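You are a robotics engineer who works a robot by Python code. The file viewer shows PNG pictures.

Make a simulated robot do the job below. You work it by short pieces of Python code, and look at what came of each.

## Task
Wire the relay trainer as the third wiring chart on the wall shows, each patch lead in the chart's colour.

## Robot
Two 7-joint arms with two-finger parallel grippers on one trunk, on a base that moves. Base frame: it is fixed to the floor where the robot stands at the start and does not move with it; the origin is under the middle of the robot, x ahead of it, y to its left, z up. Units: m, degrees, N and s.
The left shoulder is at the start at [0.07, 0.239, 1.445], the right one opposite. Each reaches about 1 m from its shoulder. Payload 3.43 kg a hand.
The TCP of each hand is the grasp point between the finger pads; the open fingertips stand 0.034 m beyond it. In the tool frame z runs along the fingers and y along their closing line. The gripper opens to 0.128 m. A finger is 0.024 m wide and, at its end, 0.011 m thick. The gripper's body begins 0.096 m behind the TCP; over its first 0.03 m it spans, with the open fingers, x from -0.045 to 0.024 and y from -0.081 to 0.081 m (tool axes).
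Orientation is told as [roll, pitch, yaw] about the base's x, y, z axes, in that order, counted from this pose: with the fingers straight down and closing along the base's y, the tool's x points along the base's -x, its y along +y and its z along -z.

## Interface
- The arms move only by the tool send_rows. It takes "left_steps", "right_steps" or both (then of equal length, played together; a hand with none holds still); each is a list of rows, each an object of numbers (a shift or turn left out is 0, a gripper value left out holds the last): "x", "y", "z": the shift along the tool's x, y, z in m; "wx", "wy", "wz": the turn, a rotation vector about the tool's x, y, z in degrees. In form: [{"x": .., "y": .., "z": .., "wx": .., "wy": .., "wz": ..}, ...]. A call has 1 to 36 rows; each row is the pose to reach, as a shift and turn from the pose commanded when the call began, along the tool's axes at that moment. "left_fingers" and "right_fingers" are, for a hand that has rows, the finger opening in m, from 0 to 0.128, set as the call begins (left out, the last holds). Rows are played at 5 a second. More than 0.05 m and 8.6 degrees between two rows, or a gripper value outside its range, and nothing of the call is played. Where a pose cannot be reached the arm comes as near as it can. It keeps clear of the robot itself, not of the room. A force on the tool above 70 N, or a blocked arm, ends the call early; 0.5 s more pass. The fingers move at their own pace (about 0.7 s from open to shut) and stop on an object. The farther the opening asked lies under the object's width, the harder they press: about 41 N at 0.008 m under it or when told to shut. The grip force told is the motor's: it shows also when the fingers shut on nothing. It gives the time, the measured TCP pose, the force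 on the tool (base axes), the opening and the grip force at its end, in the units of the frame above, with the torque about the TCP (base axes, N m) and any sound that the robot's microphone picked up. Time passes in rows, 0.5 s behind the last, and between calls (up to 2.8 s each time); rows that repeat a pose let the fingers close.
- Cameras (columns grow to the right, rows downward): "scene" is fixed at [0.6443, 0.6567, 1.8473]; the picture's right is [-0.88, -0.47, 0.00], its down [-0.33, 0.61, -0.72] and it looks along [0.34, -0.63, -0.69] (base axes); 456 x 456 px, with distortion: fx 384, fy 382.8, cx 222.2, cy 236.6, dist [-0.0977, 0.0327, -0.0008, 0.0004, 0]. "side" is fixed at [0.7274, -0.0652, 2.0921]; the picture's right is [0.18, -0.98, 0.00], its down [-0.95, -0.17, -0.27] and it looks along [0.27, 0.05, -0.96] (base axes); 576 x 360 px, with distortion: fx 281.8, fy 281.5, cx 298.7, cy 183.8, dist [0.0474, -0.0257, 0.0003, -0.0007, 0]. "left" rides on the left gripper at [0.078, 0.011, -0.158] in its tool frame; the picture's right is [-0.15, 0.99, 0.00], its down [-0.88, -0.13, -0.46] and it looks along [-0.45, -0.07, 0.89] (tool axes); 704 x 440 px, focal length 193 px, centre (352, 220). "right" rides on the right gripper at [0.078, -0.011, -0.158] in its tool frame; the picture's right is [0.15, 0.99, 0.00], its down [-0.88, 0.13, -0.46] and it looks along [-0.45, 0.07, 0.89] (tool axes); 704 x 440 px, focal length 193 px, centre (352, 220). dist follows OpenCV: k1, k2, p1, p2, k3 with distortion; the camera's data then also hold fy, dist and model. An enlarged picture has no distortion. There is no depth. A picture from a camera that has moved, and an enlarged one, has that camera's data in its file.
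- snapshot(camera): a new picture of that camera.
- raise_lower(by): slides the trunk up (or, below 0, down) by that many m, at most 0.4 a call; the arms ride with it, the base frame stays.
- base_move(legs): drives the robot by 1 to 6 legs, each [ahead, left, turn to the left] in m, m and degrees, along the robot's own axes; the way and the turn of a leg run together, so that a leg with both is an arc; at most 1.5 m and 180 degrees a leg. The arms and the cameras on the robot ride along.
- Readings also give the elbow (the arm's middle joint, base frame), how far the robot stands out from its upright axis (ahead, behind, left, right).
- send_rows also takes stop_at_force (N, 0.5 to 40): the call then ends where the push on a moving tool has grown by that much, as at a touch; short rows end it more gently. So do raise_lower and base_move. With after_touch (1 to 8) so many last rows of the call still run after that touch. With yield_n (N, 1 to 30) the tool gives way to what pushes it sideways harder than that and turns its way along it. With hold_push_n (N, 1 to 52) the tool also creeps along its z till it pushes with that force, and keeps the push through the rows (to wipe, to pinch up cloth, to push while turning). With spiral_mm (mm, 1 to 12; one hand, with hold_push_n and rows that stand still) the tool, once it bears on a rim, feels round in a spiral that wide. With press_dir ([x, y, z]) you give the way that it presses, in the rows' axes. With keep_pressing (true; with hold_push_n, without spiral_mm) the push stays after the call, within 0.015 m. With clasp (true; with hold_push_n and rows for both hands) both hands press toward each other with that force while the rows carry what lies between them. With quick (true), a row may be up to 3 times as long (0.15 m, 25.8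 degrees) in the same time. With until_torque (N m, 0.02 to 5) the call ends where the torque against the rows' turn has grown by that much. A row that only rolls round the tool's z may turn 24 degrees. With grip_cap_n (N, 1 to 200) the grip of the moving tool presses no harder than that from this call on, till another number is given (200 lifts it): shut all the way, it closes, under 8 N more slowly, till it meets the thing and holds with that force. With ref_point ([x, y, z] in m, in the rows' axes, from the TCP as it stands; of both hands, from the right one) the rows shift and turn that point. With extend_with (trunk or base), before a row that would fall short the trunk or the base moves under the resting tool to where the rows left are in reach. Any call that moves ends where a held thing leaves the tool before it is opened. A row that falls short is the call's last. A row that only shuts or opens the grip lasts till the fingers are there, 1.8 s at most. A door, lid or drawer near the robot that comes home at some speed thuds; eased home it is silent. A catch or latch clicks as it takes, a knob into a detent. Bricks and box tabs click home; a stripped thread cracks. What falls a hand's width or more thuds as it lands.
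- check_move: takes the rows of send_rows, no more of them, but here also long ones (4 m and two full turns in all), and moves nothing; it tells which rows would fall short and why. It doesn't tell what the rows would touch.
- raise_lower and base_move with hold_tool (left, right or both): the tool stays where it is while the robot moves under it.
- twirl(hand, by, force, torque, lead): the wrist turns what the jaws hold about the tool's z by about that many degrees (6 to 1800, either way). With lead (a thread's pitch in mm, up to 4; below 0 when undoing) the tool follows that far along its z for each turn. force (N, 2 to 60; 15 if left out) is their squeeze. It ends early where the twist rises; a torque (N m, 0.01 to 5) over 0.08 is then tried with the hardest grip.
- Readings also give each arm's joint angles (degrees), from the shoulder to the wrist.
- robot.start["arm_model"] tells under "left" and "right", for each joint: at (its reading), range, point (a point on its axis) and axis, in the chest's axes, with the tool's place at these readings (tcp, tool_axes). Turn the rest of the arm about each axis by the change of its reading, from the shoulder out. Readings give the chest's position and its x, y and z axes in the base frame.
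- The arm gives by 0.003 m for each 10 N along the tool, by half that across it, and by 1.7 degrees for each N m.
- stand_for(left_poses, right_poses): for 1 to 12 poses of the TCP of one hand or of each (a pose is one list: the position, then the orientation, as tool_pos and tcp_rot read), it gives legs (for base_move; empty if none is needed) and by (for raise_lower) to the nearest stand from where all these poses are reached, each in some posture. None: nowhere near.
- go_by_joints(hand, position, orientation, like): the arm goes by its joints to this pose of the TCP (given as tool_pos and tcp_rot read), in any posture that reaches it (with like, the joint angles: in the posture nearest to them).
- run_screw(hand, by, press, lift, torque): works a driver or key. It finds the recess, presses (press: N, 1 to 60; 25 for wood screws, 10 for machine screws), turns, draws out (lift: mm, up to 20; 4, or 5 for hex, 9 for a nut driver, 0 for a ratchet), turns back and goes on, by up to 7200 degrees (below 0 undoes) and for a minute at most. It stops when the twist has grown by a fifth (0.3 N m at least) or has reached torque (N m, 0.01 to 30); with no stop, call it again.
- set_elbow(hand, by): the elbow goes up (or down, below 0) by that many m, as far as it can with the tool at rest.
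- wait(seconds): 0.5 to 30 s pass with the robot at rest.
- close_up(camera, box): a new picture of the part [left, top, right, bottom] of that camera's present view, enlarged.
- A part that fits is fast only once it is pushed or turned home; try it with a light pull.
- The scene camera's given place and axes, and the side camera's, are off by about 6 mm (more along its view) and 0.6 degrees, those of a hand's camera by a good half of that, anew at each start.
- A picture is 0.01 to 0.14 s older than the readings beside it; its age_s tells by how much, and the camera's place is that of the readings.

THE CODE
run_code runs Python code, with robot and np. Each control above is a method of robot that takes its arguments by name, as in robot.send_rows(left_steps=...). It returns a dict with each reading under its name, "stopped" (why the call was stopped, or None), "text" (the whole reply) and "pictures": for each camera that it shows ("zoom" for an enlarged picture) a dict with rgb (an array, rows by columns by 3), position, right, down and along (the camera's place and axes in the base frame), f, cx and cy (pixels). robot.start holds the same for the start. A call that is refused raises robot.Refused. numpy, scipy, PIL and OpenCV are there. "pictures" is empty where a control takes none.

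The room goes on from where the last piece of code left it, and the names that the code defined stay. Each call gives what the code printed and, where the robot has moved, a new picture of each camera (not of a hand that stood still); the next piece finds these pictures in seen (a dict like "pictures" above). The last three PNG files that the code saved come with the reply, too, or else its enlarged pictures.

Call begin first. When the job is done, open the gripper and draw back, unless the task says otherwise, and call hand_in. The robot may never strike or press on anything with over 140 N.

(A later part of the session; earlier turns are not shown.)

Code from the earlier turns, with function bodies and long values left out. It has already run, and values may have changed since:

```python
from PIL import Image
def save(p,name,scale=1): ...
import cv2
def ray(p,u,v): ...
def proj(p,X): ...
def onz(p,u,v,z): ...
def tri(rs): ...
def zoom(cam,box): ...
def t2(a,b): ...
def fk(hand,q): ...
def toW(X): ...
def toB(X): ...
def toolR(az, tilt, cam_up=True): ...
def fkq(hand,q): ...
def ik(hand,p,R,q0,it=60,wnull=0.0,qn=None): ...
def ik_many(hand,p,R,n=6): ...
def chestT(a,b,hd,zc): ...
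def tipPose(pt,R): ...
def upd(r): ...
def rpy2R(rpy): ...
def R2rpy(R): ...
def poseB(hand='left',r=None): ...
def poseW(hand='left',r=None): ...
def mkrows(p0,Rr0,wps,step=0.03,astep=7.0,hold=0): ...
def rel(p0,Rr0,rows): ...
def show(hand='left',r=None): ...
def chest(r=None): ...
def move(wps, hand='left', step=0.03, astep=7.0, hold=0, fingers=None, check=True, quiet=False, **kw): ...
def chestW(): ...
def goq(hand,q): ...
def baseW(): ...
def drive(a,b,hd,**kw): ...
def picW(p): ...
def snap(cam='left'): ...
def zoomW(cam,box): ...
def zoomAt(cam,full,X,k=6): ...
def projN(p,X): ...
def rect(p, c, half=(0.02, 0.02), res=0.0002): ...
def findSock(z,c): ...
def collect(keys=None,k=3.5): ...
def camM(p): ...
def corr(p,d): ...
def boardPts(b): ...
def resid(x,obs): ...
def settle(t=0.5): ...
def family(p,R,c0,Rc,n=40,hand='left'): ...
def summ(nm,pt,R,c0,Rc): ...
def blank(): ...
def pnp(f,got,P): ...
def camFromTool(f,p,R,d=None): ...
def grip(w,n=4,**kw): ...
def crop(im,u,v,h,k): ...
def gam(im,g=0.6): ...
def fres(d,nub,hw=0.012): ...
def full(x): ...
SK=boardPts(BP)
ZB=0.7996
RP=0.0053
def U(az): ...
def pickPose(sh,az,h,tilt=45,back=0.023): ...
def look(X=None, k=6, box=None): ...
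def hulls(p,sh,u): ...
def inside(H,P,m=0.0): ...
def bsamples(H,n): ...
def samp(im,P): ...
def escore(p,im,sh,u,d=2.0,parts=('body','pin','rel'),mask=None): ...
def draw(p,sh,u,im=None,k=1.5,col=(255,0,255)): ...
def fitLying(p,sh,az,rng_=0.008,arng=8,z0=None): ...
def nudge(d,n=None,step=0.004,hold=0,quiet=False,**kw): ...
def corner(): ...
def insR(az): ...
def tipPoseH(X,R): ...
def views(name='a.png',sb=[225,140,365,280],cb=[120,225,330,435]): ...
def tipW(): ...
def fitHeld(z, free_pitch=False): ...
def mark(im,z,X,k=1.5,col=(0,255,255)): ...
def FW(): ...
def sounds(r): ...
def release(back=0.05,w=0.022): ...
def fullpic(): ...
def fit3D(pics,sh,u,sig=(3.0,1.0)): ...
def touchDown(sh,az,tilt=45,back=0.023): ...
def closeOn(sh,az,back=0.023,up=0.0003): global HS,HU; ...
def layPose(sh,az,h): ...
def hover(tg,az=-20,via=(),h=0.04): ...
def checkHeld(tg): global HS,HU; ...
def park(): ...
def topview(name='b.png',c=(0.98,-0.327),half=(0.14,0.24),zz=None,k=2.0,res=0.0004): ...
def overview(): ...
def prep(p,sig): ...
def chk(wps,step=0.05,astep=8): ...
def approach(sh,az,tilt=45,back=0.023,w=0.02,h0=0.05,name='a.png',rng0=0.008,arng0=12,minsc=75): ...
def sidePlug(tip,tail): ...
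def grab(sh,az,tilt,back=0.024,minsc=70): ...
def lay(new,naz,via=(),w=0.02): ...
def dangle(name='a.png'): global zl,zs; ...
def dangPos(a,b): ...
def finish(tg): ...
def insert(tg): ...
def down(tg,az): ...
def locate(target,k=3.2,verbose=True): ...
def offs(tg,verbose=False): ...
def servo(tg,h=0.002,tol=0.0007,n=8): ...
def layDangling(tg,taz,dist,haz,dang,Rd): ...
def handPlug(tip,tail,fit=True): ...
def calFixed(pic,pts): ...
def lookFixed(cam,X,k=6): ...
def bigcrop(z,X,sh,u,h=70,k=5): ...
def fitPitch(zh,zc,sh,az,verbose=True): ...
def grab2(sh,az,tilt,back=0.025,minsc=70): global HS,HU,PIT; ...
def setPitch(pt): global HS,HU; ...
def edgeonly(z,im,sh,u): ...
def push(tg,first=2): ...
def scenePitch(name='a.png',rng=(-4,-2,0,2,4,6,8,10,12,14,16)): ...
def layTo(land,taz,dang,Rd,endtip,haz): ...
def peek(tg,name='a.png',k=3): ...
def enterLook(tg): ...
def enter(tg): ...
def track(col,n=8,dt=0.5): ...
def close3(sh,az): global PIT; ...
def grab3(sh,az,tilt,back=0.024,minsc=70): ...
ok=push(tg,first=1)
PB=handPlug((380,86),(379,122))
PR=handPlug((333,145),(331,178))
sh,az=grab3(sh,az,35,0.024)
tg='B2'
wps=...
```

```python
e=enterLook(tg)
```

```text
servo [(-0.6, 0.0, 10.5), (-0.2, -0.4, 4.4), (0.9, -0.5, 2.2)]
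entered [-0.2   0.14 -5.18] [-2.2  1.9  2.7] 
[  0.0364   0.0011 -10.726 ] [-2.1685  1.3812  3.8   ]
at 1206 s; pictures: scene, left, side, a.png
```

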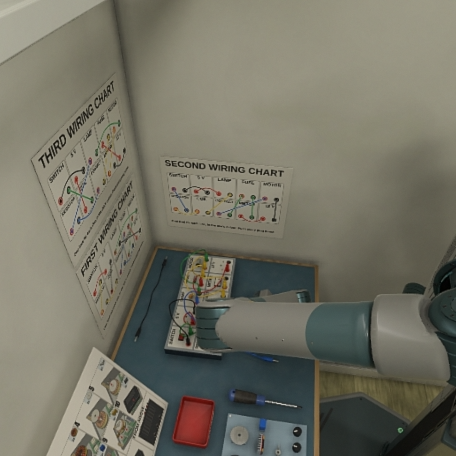

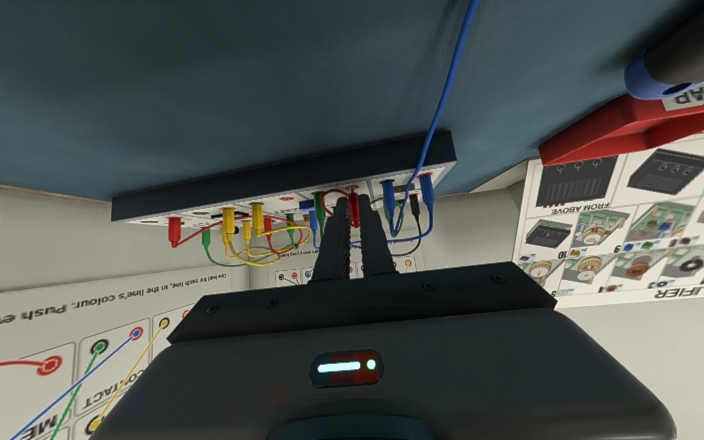

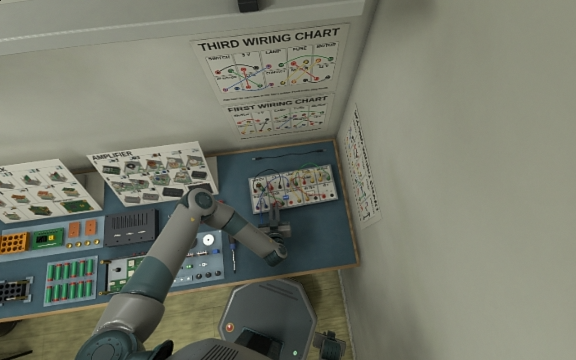

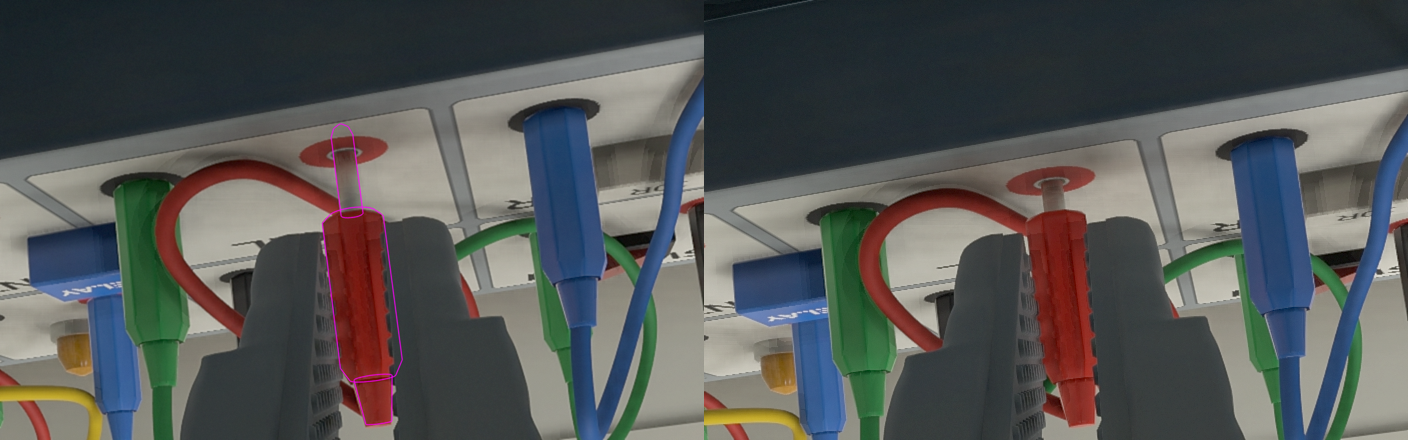

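```python
ok=push(tg,first=1); print(ok)
if ok:
    finish(tg); Image.open('a.png').save('b.png')
    p,R=poseW()
    move([(p+[-0.015,0,0.035],toolR(0,40,False)),([0.79,-0.20,0.96],toolR(175,0,True))],hold=1,fingers=0.02,step=0.015); settle()
    z=look(PB[0]); sh,az,sc=fitLying(z,PB[0],PB[1],0.008,12); print(sh,az,sc)
    if sc>80:
        wps=[pickPose(sh,az,0.10,42,0.023)]
        assert chk(wps+[pickPose(sh,az,0,42,0.023)])
        move(wps,hold=1,step=0.015)
        sh,az,sc=approach(sh,az,42,0.023)
```

```text
push [(-12.1, 8.5, 2.7), (-12.5, 9.5, 4.8), (-15.4, 9.1, 3.5), (-16.9, 8.0, 5.6, 'heard: snap'), (-17.4, 12.5, 4.3), (-17.5, 18.0, 6.0)]
True
left t 1216.7 W [ 0.8628 -0.2288  0.9006] z [ 0.82  -0.048 -0.571] F [ 0.2 -0.5 -0.5] open 0.0213 0.0 q [61.1, 11.4, -123.8, 105.6, 12.0, -108.0, 139.7] elb [ 0.882 -0.006  1.197] stop: None
left t 1219.0 W [ 0.7925 -0.2013  0.9576] z [-0.    -0.005 -1.   ] F [-0.   0.2  0.1] open 0.0198 0.0 q [67.0, 29.0, -100.2, 117.7, 61.8, -81.1, 115.8] elb [0.933 0.099 1.259] stop: None
[ 0.7594 -0.157   0.8049] 175.2985082334963 131.8269500732422
every row is in reach
left t 1221.4 W [ 0.7971 -0.1562  0.9347] z [-0.669  0.051 -0.742] F [ 0.2 -0.6  0.1] open 0.0198 0.1 q [59.1, 34.0, -91.0, 90.5, 105.8, -81.0, 73.7] elb [0.915 0.145 1.224] stop: None
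left t 1224.0 W [ 0.7966 -0.1624  0.8823] z [-0.672  0.06  -0.738] F [ 0.2  0.9 -1. ] open 0.0198 0.0 q [56.3, 30.5, -93.1, 82.6, 104.7, -79.0, 68.9] elb [0.908 0.126 1.204] stop: None
fit [ 0.7585 -0.157   0.8049] 175.3 130
left t 1226.5 W [ 0.794  -0.1599  0.8442] z [-0.667  0.058 -0.743] F [0.8 0.4 0.8] open 0.0198 0.0 q [53.3, 28.8, -93.3, 77.7, 103.0, -77.3, 65.2] elb [0.895 0.12  1.181] stop: None
fit [ 0.7578 -0.1566  0.8049] 175.0 127
at 1227 s; pictures: scene, left, side, b.png, a.png
```

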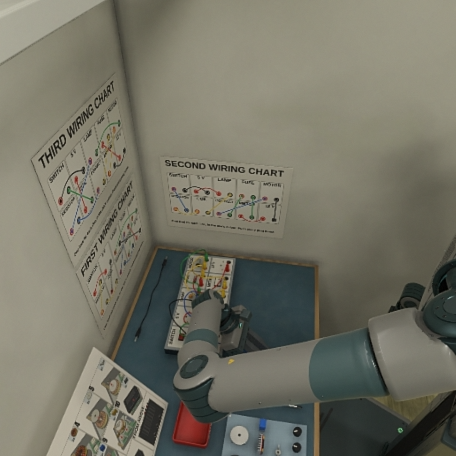

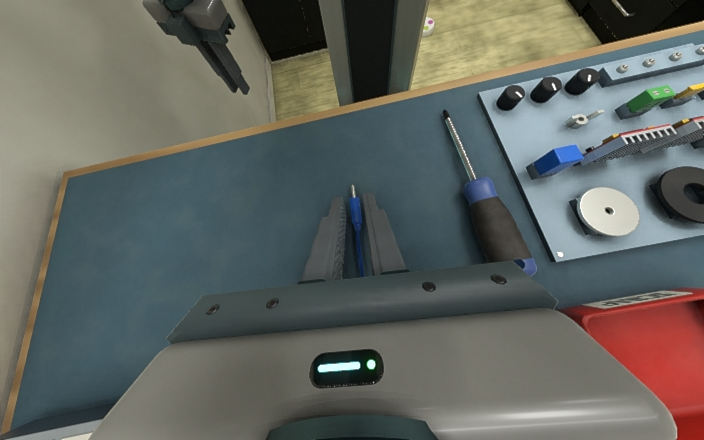

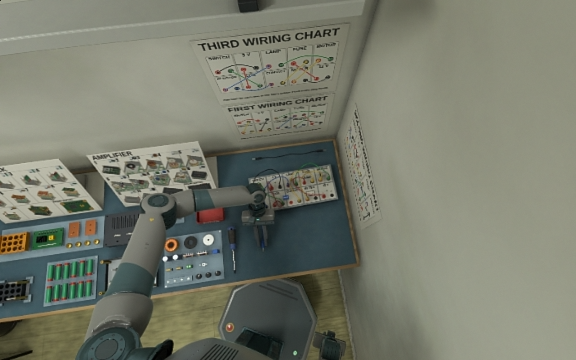

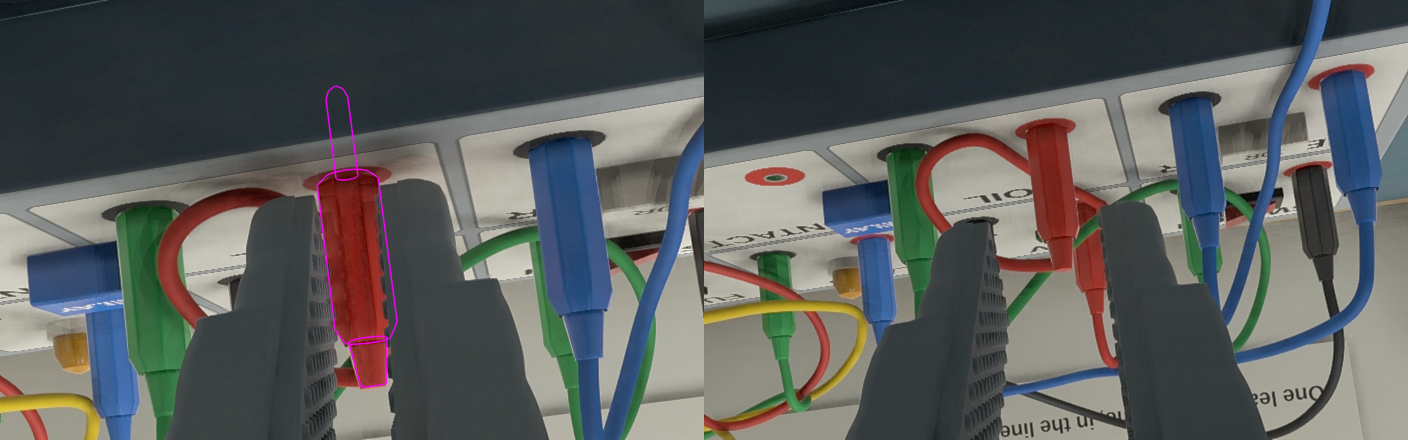

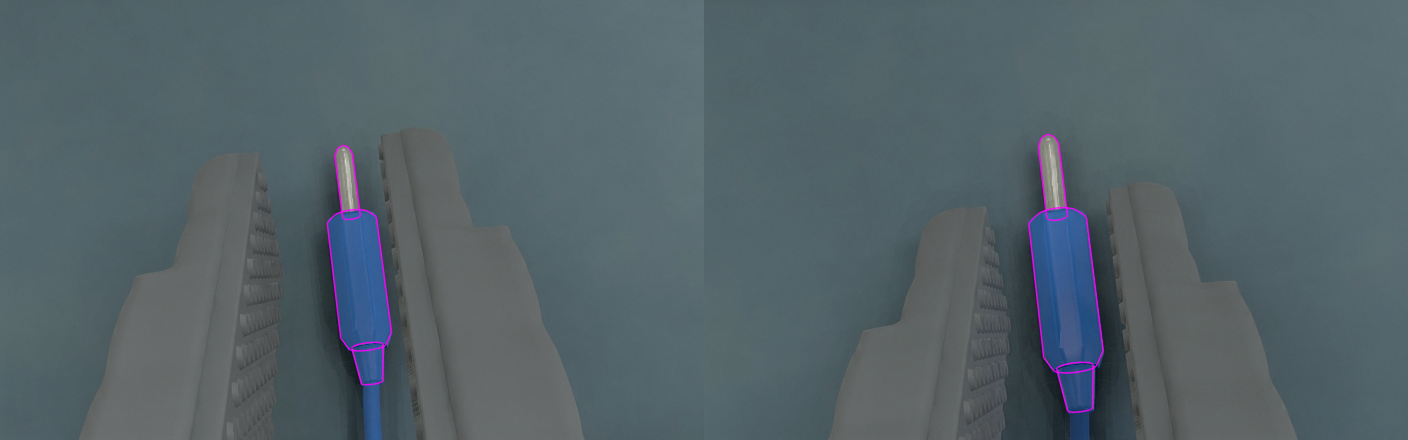

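```python
sh,az=grab3(sh,az,42,0.023)
nudge([0.006,0,0.05],step=0.01)
tg='B4'
wps=[tipPoseH([0.765,-0.20,0.93],toolR(178,20,True)),tipPoseH([0.79,-0.25,0.985],toolR(0,0,False)),tipPoseH([0.85,-0.30,0.97],toolR(0,25,False)),tipPoseH([0.915,-0.31,0.91],insR(0))]
if chk(wps+[tipPoseH(SK[tg]+[0,0,-0.018],insR(0))]):
    hover(tg,0,via=wps,h=0.04); views('b.png')
```

```text
touch True corner h mm 1.1 behind 23.4 side 0.4 az 175.1 sc 127
closed 0.0097 41.1 HS [0.0079 0.     0.0467] HU [0.7431 0.     0.6691] sc 127.03950500488281
left t 1233.7 W [ 0.8002 -0.1608  0.8832] z [-0.667  0.058 -0.743] F [-0.2 -0.3 -0.2] open 0.0097 40.9 q [55.6, 31.0, -91.7, 82.7, 103.7, -79.6, 68.6] elb [0.905 0.131 1.2  ] stop: None
every row is in reach
left t 1238.9 W [ 0.9068 -0.3076  0.9304] z [ 0.744 -0.006 -0.668] F [1.1 0.1 0.2] open 0.0097 40.5 q [70.9, 5.7, -121.0, 96.1, 29.4, -95.7, 137.6] elb [ 0.895 -0.063  1.262] stop: None
left t 1241.6 W [ 0.9084 -0.3061  0.8965] z [ 0.744  0.002 -0.668] F [-0.3  0.4  0.3] open 0.0097 41.2 q [68.1, 4.6, -122.5, 91.4, 27.8, -93.1, 137.6] elb [ 0.883 -0.071  1.242] stop: None
held fit [-0.11 -0.17  0.19] 25.8 opening 0.0097
rings ['B4', 'B7', 'B9'] rms px 0.02 tip err mm [-0.17 -0.9   0.74]
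tip - socket [1.11 1.71 8.74]
at 1242 s; pictures: scene, left, side, a.png, b.png
```

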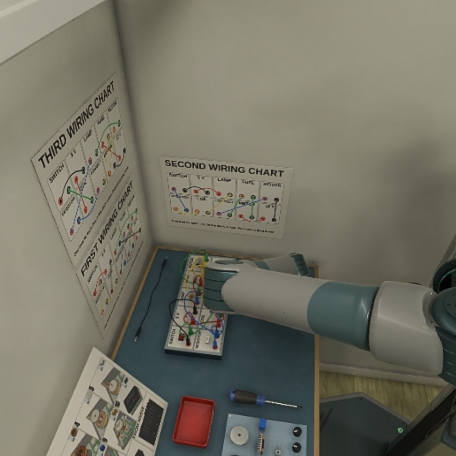

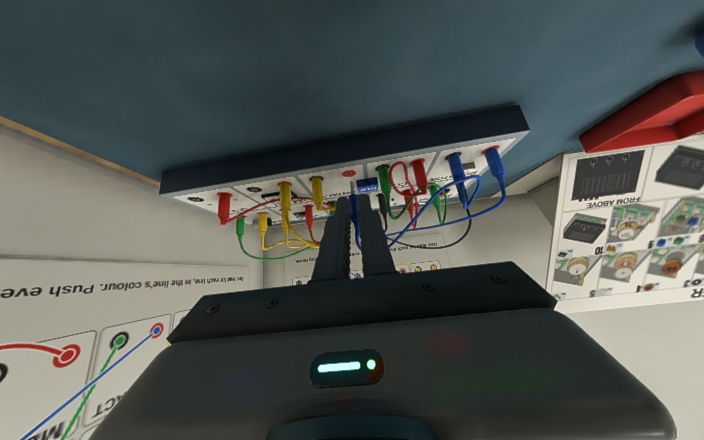

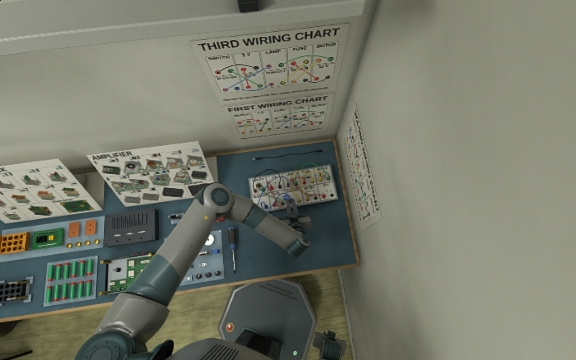

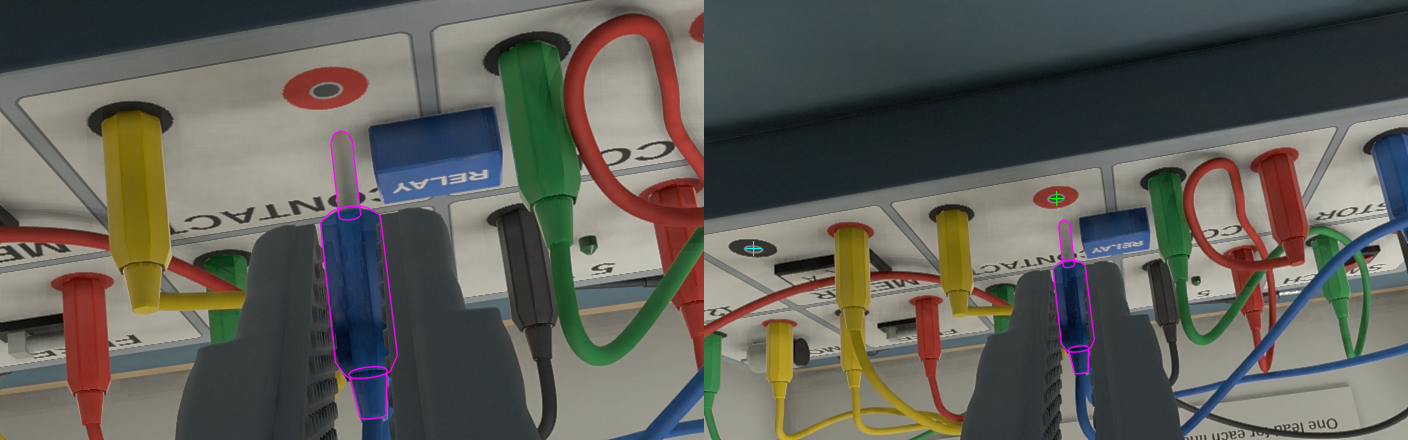

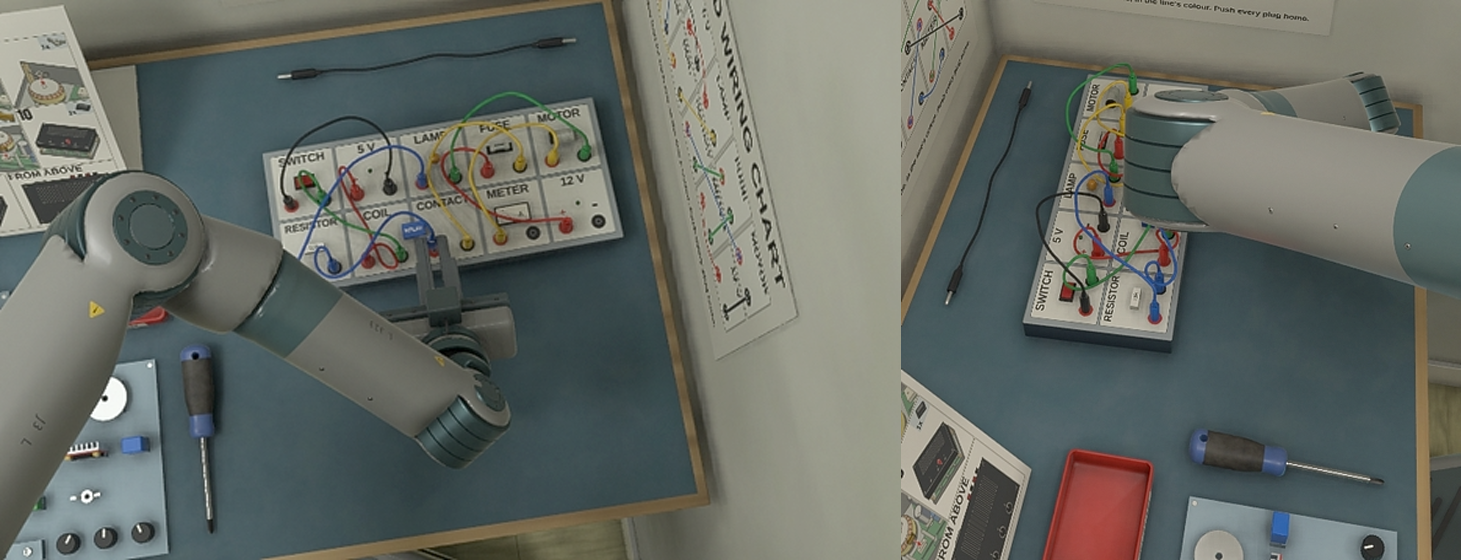

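```python
ok=insert(tg)
if ok:
    p,R=poseW(); move([(p+[-0.015,0,0.04],R),([0.86,-0.32,1.0],toolR(0,30,False))],step=0.015,hold=1); settle()
    views('b.png'); z=look([0.99,-0.32,0.85],2.0); Image.fromarray(gam(z['rgb'],0.8)[::-1,::-1]).resize((1408,880)).save('c.png')
```

```text
servo [(1.1, 1.7, 8.7), (-0.5, -0.9, 3.7), (0.7, -0.9, 2.4), (-0.3, 0.1, 2.7), (-0.1, 0.1, 2.6)]
entered [ 0.39  0.28 -5.3 ] [-0.9  0.7  2.2] 
  push [(-8.0, 3.0, 0.3), (-10.7, 3.6, 1.1), (-12.3, 7.7, 1.3), (-13.2, 10.0, 3.9), (-15.6, 8.9, 1.7), (-17.0, 8.4, 2.2, 'heard: snap'), (-17.6, 13.0, 3.9), (-17.5, 15.8, 3.4)]
snapped True
left t 1259.8 W [ 0.871  -0.3086  0.9053] z [ 0.742 -0.002 -0.67 ] F [ 0.7 -0.8 -0.6] open 0.0216 0.0 q [67.1, 3.1, -121.6, 95.1, 27.9, -98.2, 139.7] elb [ 0.877 -0.076  1.235] stop: None
left t 1261.9 W [ 0.8587 -0.3198  0.9997] z [ 0.503  0.    -0.864] F [-0.2  0.5  0.4] open 0.0216 0.0 q [75.3, 9.8, -107.1, 105.9, 46.8, -95.4, 130.5] elb [ 0.915 -0.046  1.298] stop: None
at 1262 s; pictures: scene, left, side, a.png, b.png, c.png
```

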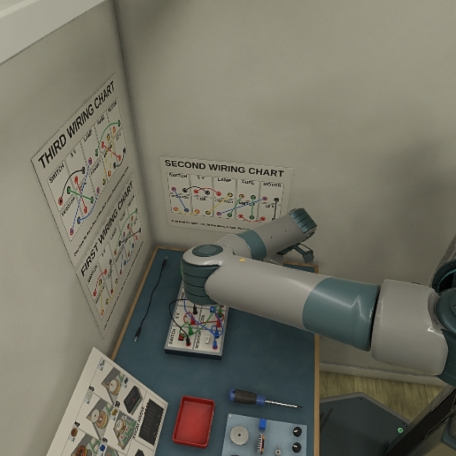

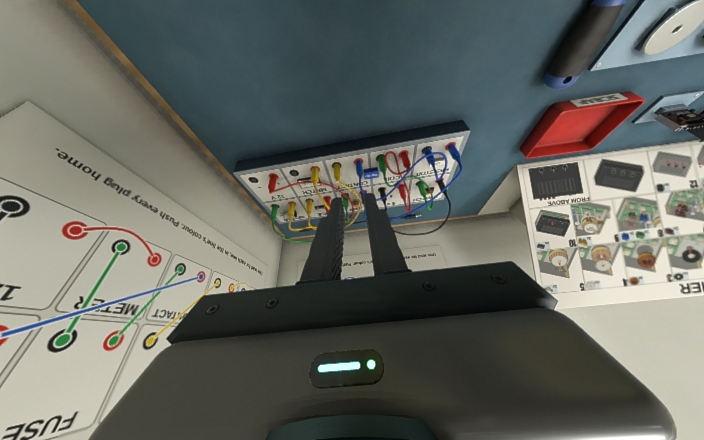

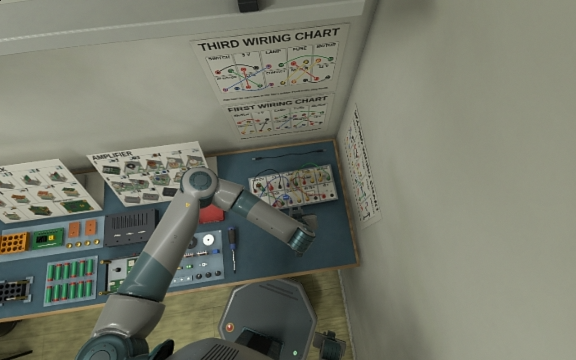

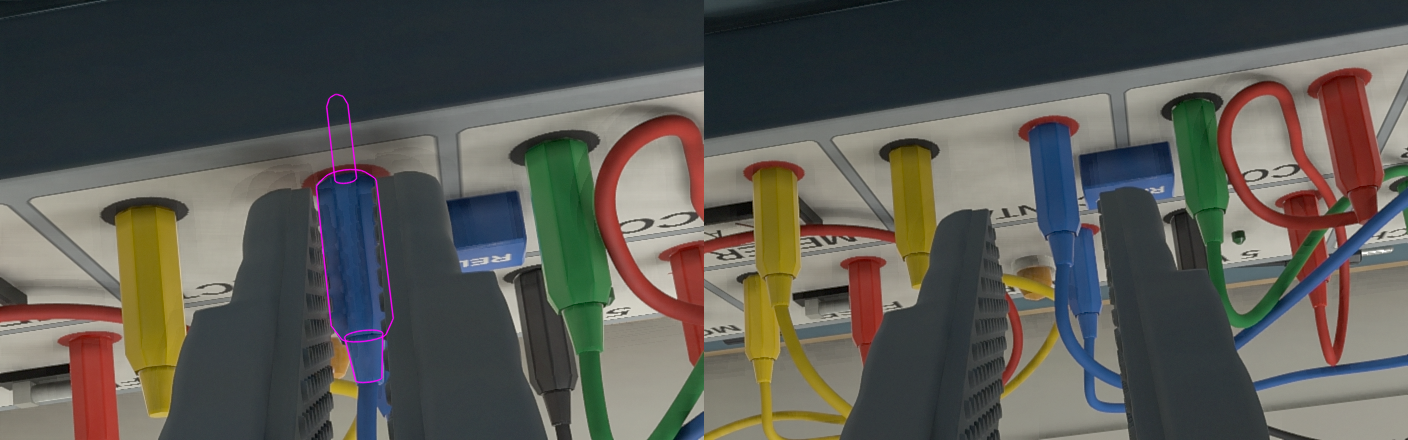

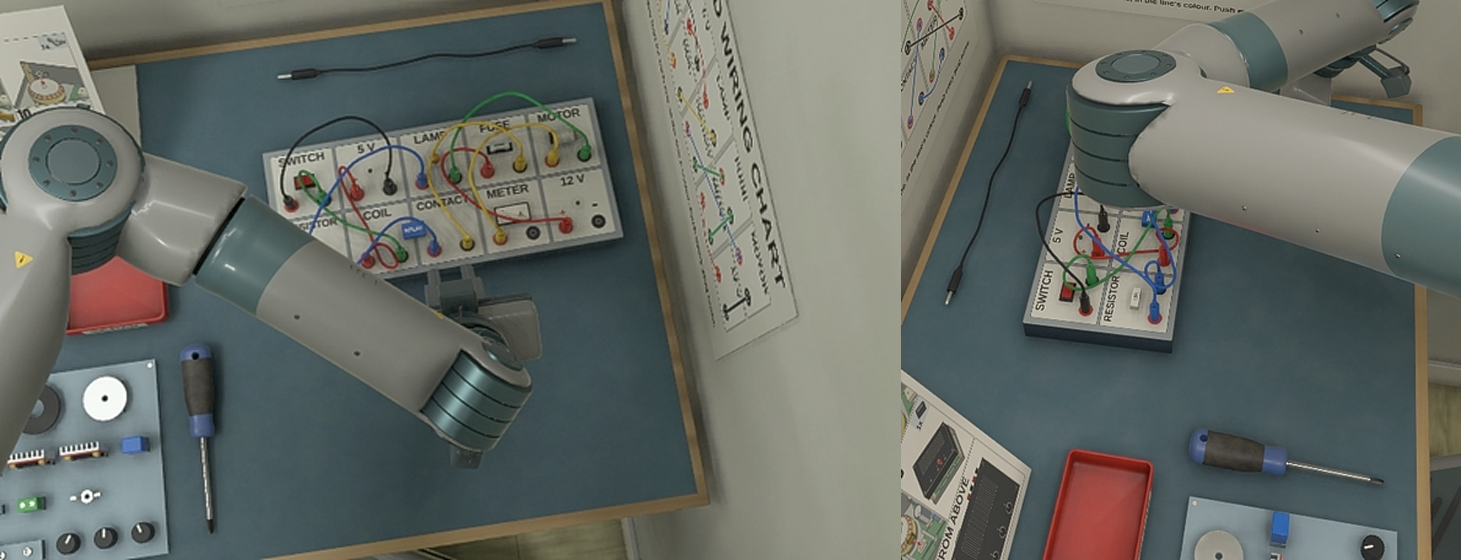

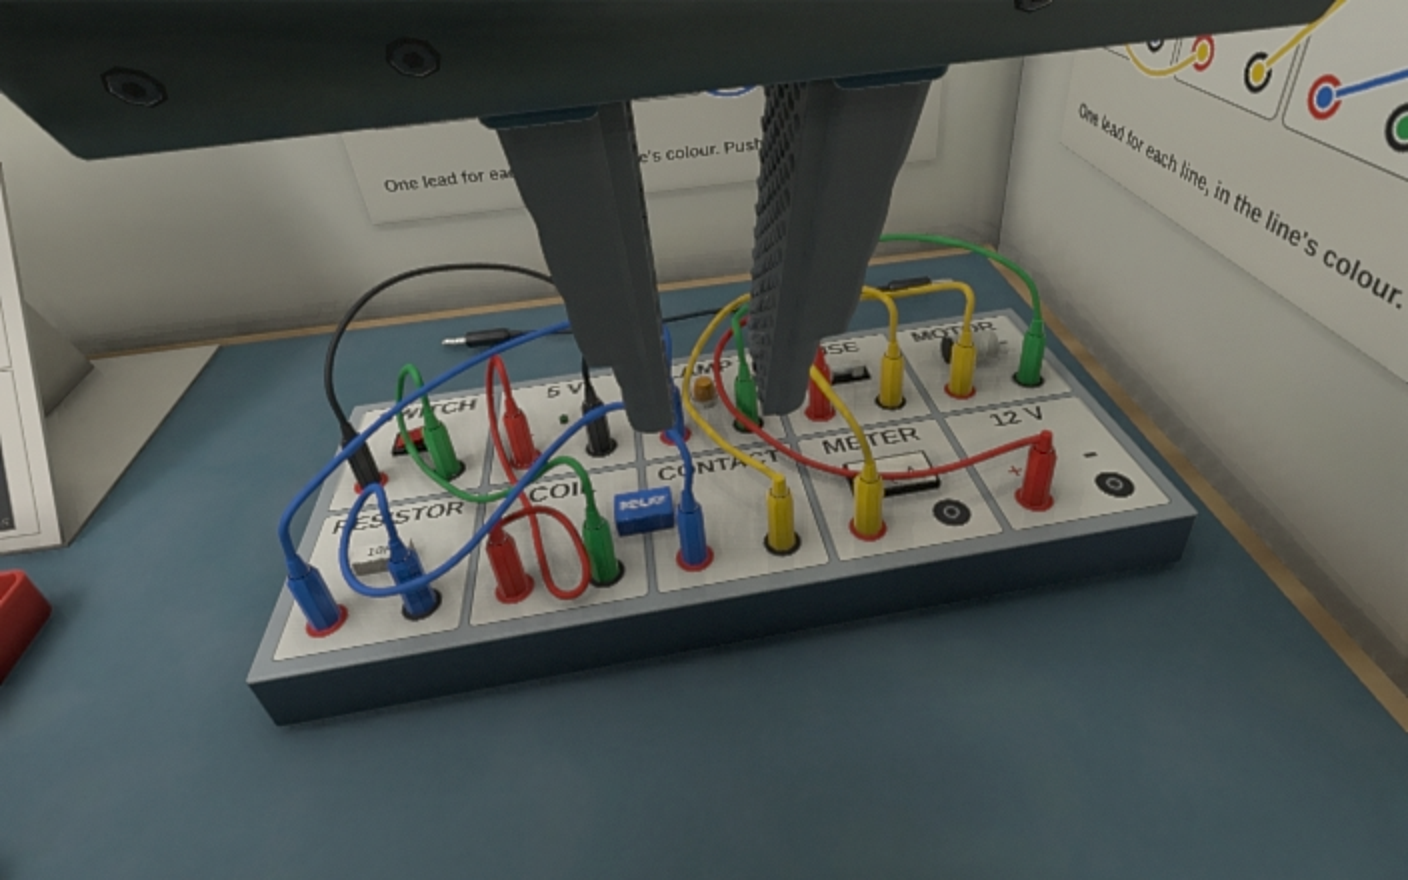

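```python
wps=[([0.98,-0.25,1.04],toolR(0,20,False)),([1.12,-0.19,1.0],toolR(0,18,False))]
print(chk(wps))
move(wps,step=0.02,hold=1,fingers=0.0,stop_at_force=8); settle()
z=topview('a.png',c=(1.16,-0.24),half=(0.13,0.2),zz=ZB+RP,k=1.5,res=0.0004)
z=look([1.18,-0.2,ZB],3); Image.fromarray(gam(z['rgb'],0.7)[::-1,::-1]).resize((1056,660)).save('b.png')
```

```text
every row is in reach
True
left t 1275.8 W [ 1.1221 -0.193   1.0018] z [ 0.311 -0.    -0.951] F [ 0.5 -0.4  0.5] open 0.0 32.0 q [79.4, 32.4, -102.1, 82.2, 63.9, -69.1, 86.3] elb [0.957 0.118 1.34 ] stop: None
at 1276 s; pictures: scene, left, side, a.png, b.png
```

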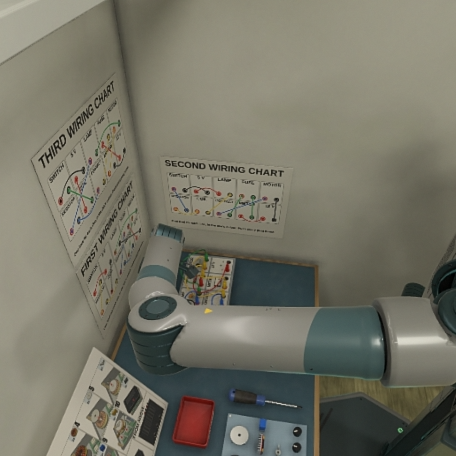

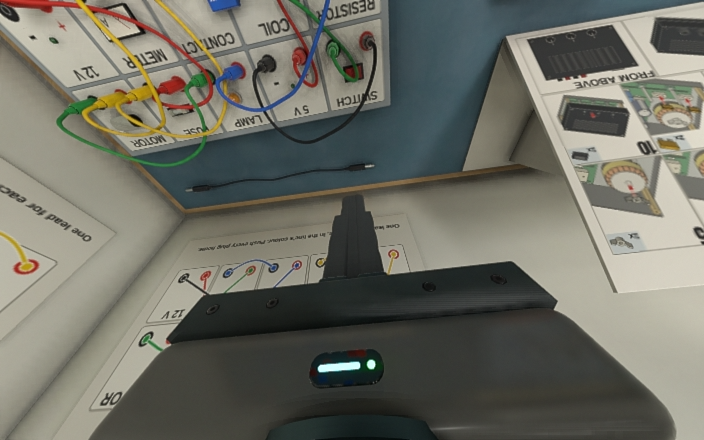

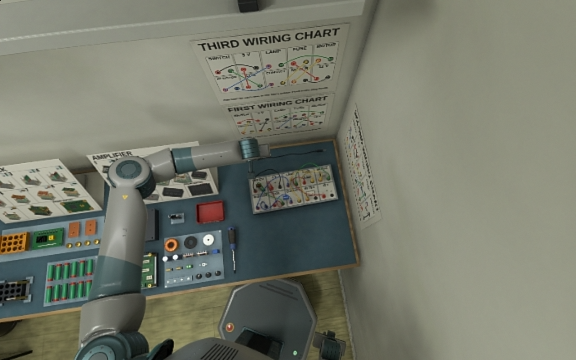

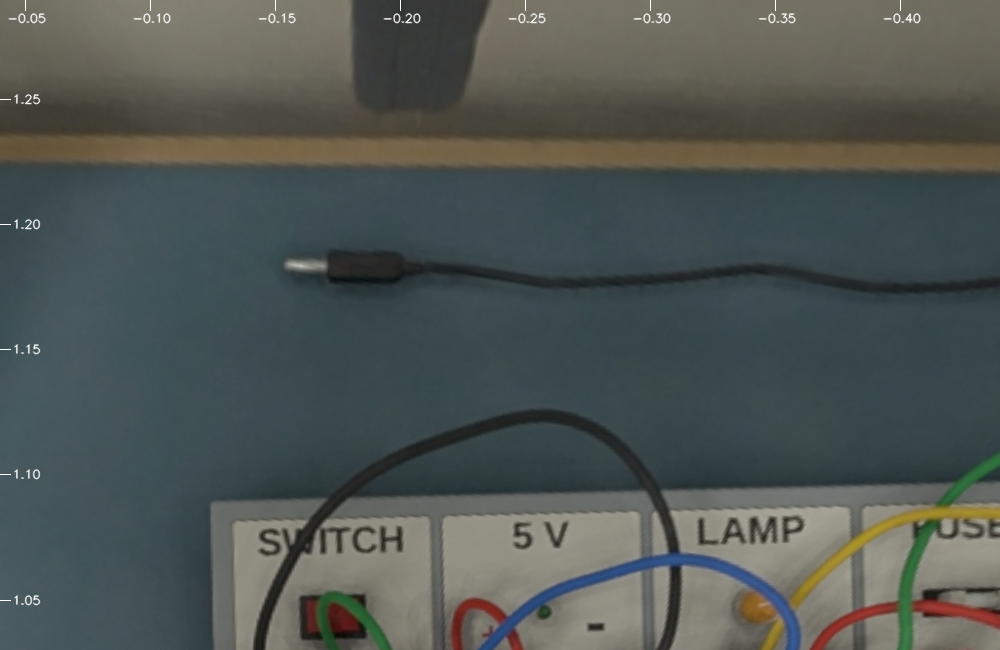

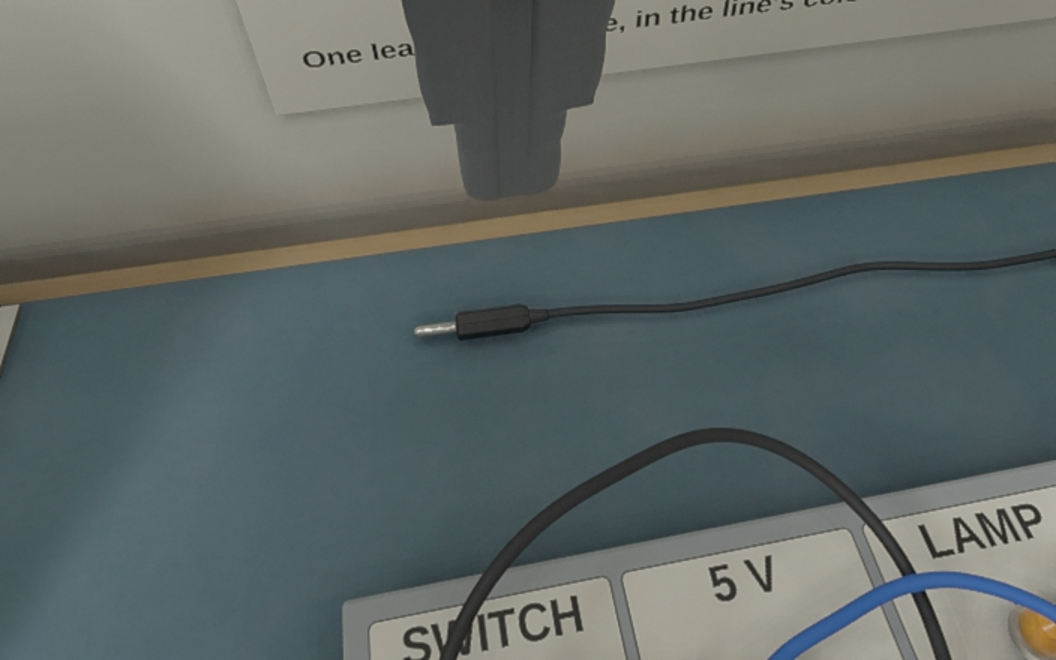

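```python
KL=(np.array([1.183,-0.172,ZB+RP]),89.0)
Rk=toolR(0,16,False); LC=np.array([0.012,0,0.034])
def rakePose(a,b,h): return np.array([a,b,ZB+h])-Rk@LC,Rk
wps=[rakePose(1.185,-0.193,0.09),rakePose(1.196,-0.193,0.03)]
assert chk(wps+[rakePose(1.196,-0.193,0.0),rakePose(1.14,-0.193,0.0)])
move(wps[:1],step=0.015,fingers=0.008,stop_at_force=6); r=move(wps[1:],step=0.006,stop_at_force=4); settle()
z=look(KL[0],5); sh,az,sc=fitLying(z,*KL,0.006,8); print(sh,az,sc); im=draw(z,sh,U(az))
p,R=poseW()
for y in (-0.015,0.015):
    for x in (-0.012,0.012):
        X=p+R@np.array([x,y,0.034]); X[2]=ZB+RP; mark(im,z,X,col=(0,255,0))
Image.fromarray(im).save('a.png'); print(p+R@LC)
```

```text
every row is in reach
left t 1280.7 W [ 1.1856 -0.1906  0.9261] z [ 0.271  0.002 -0.963] F [-0.3 -1.5  1.2] open 0.008 0.1 q [72.4, 25.0, -100.4, 56.2, 69.9, -59.8, 68.9] elb [0.943 0.065 1.292] stop: None
left t 1283.7 W [ 1.1996 -0.1925  0.8647] z [ 0.271  0.002 -0.963] F [ 0.   0.1 -0.7] open 0.008 0.0 q [66.4, 17.7, -97.6, 38.3, 71.8, -54.1, 58.8] elb [0.917 0.017 1.247] stop: None
[ 1.1825 -0.169   0.8049] 89.11444520906709 94.78488159179688
[ 1.1972 -0.1927  0.8287]
at 1284 s; pictures: scene, left, side, a.png
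```

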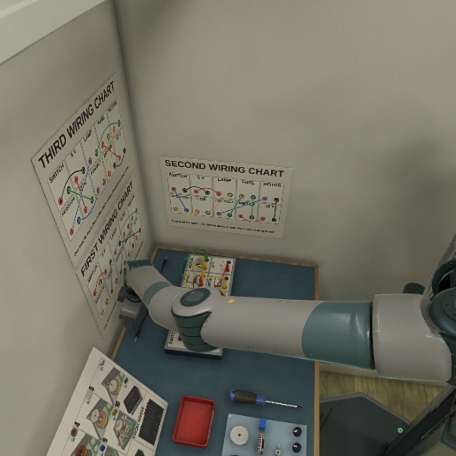

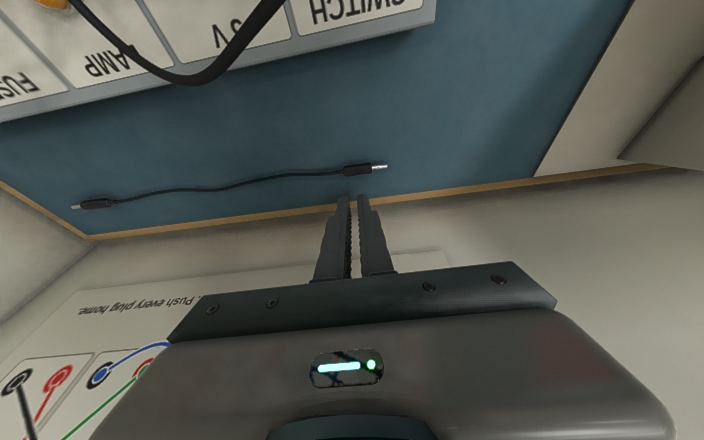

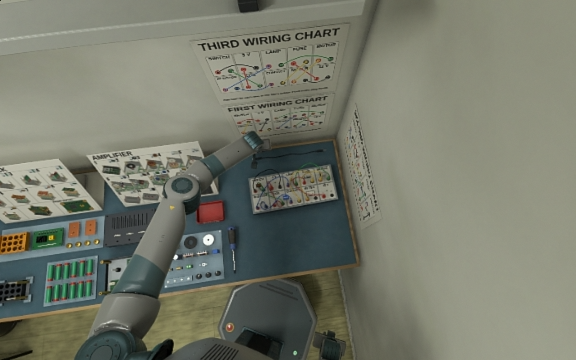

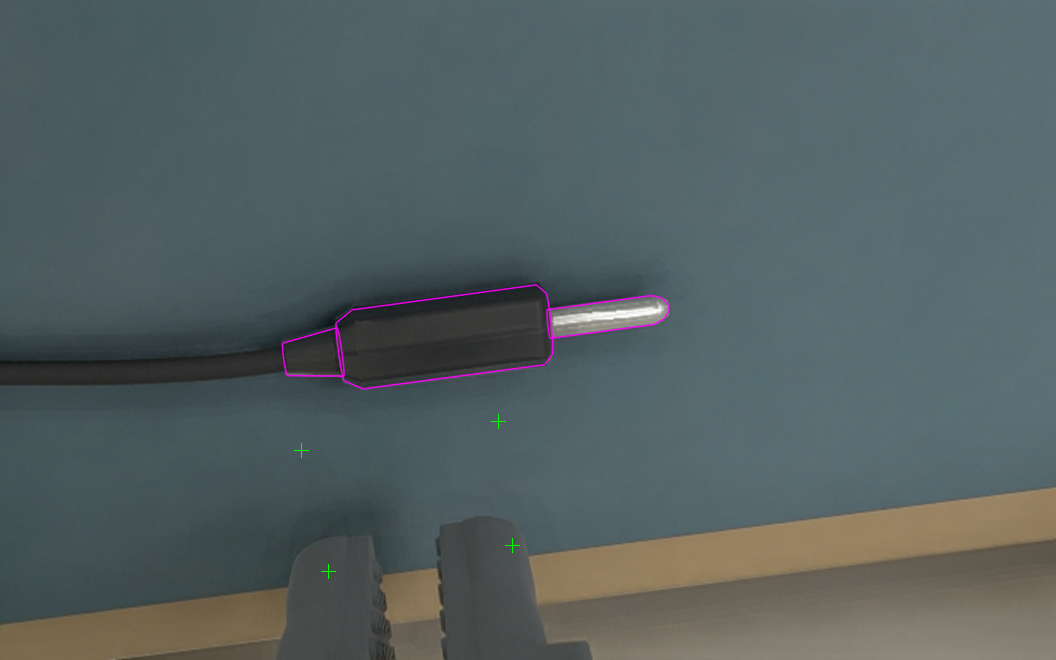

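```python
nudge([-0.002,0.004,0],hold=1,quiet=True)
r=nudge([0,0,-0.033],step=0.002,stop_at_force=3); p,R=poseW(); c=p+R@LC; print(c-[0,0,ZB])
if c[2]-ZB<0.004:
    nudge([0,0,0.002],quiet=True,hold=1)
    r=nudge([-0.052,0.003,0],step=0.003,stop_at_force=7); settle()
    p,R=poseW(); print(p+R@LC-[0,0,ZB])
    nudge([0.006,0,0.03],step=0.008,hold=1); settle()
z=look([1.14,-0.19,ZB],3.5); Image.fromarray(gam(z['rgb'],0.7)).resize((1056,660)).save('a.png')
```

```text
left t 1289.2 W [ 1.1975 -0.1905  0.8357] z [ 0.271  0.002 -0.963] F [-0.8  1.1  1.8] open 0.0079 0.1 q [63.5, 14.6, -95.9, 30.7, 72.4, -51.4, 54.4] elb [0.904 0.002 1.225] stop: stopped in row 17 (left hand): the force on the tool changed by as much as was asked; the commanded pose now lies on the row's line, as far along as the tool got
[ 1.1952 -0.1904  0.0001]
left t 1294.7 W [ 1.1464 -0.1861  0.8401] z [ 0.277  0.003 -0.961] F [2.7 0.1 2.5] open 0.008 0.0 q [64.1, 23.1, -99.0, 54.3, 62.6, -54.9, 73.3] elb [0.92  0.061 1.234] stop: None
[ 1.1439 -0.186   0.0044]
left t 1297.1 W [ 1.1513 -0.1875  0.8667] z [ 0.271  0.002 -0.963] F [-0.2 -0.3  0.4] open 0.008 0.1 q [67.1, 24.6, -100.0, 57.9, 64.3, -57.1, 74.0] elb [0.933 0.066 1.257] stop: None
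at 1298 s; pictures: scene, left, side, a.png
```

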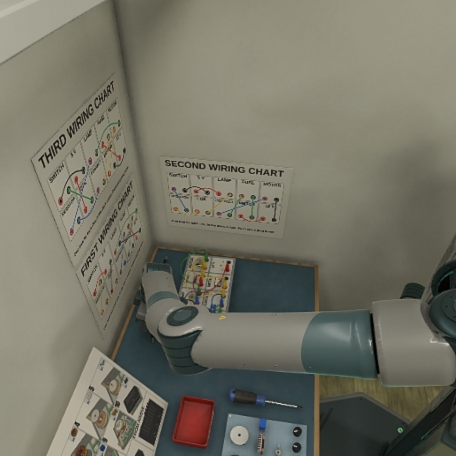

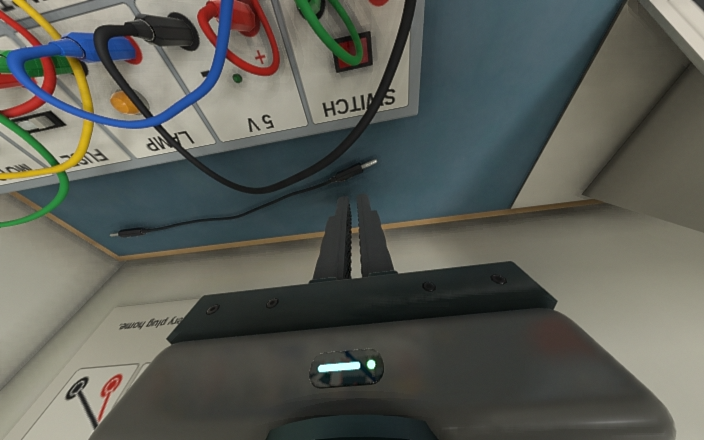

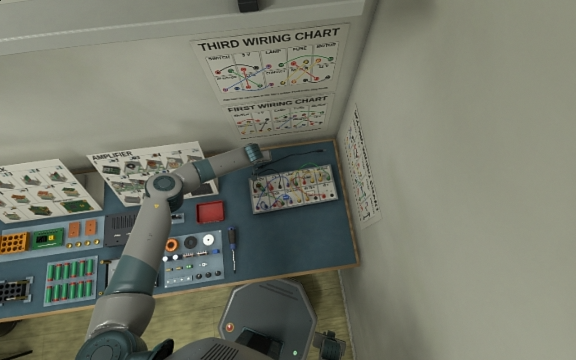

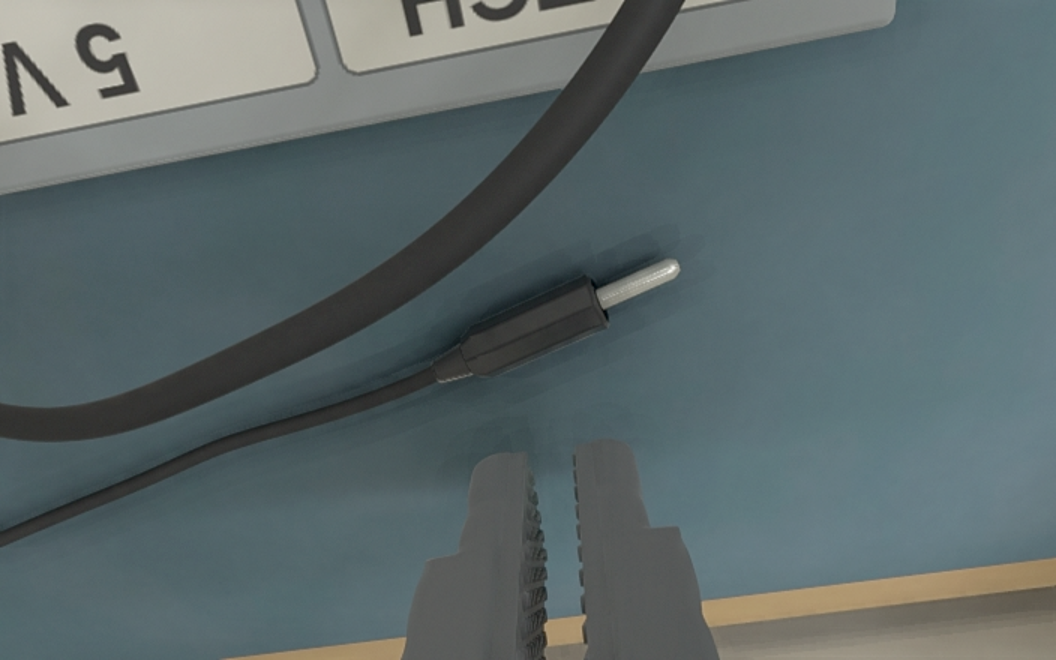

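```python
KL=handPlug((378,160),(335,177))
p,R=poseW(); move([([1.125,-0.185,0.98],toolR(0,10,False))],step=0.015,hold=1)
r=drive(0.41,-0.12,baseW()[2],hold_tool='left'); show()
sh,az=KL
wps=[([1.12,-0.185,0.99],toolR(150,0,True)),pickPose(sh,az,0.14,0,0.021)]
print(chk(wps+[pickPose(sh,az,0.0,0,0.021)]))
```

```text
plug [ 1.1326 -0.1739  0.8049] 106.4 87
left t 1299.7 W [ 1.1246 -0.1843  0.9795] z [ 0.182 -0.001 -0.983] F [-0.   0.9 -0.8] open 0.008 0.1 q [75.5, 31.9, -96.8, 74.4, 71.0, -69.9, 75.6] elb [0.95  0.115 1.317] stop: None
base [  0.409  -0.117 -27.8  ] None
left t 1301.8 W [ 1.1239 -0.1801  0.9807] z [ 0.181  0.    -0.984] F [ 0.1 -0.   0.1] open 0.008 0.1 q [74.5, 40.3, -98.0, 90.4, 66.5, -70.9, 84.2] elb [0.996 0.131 1.32 ] stop: None
every row is in reach
True
at 1302 s; pictures: scene, right, left, side, 2054_zoom.png
```

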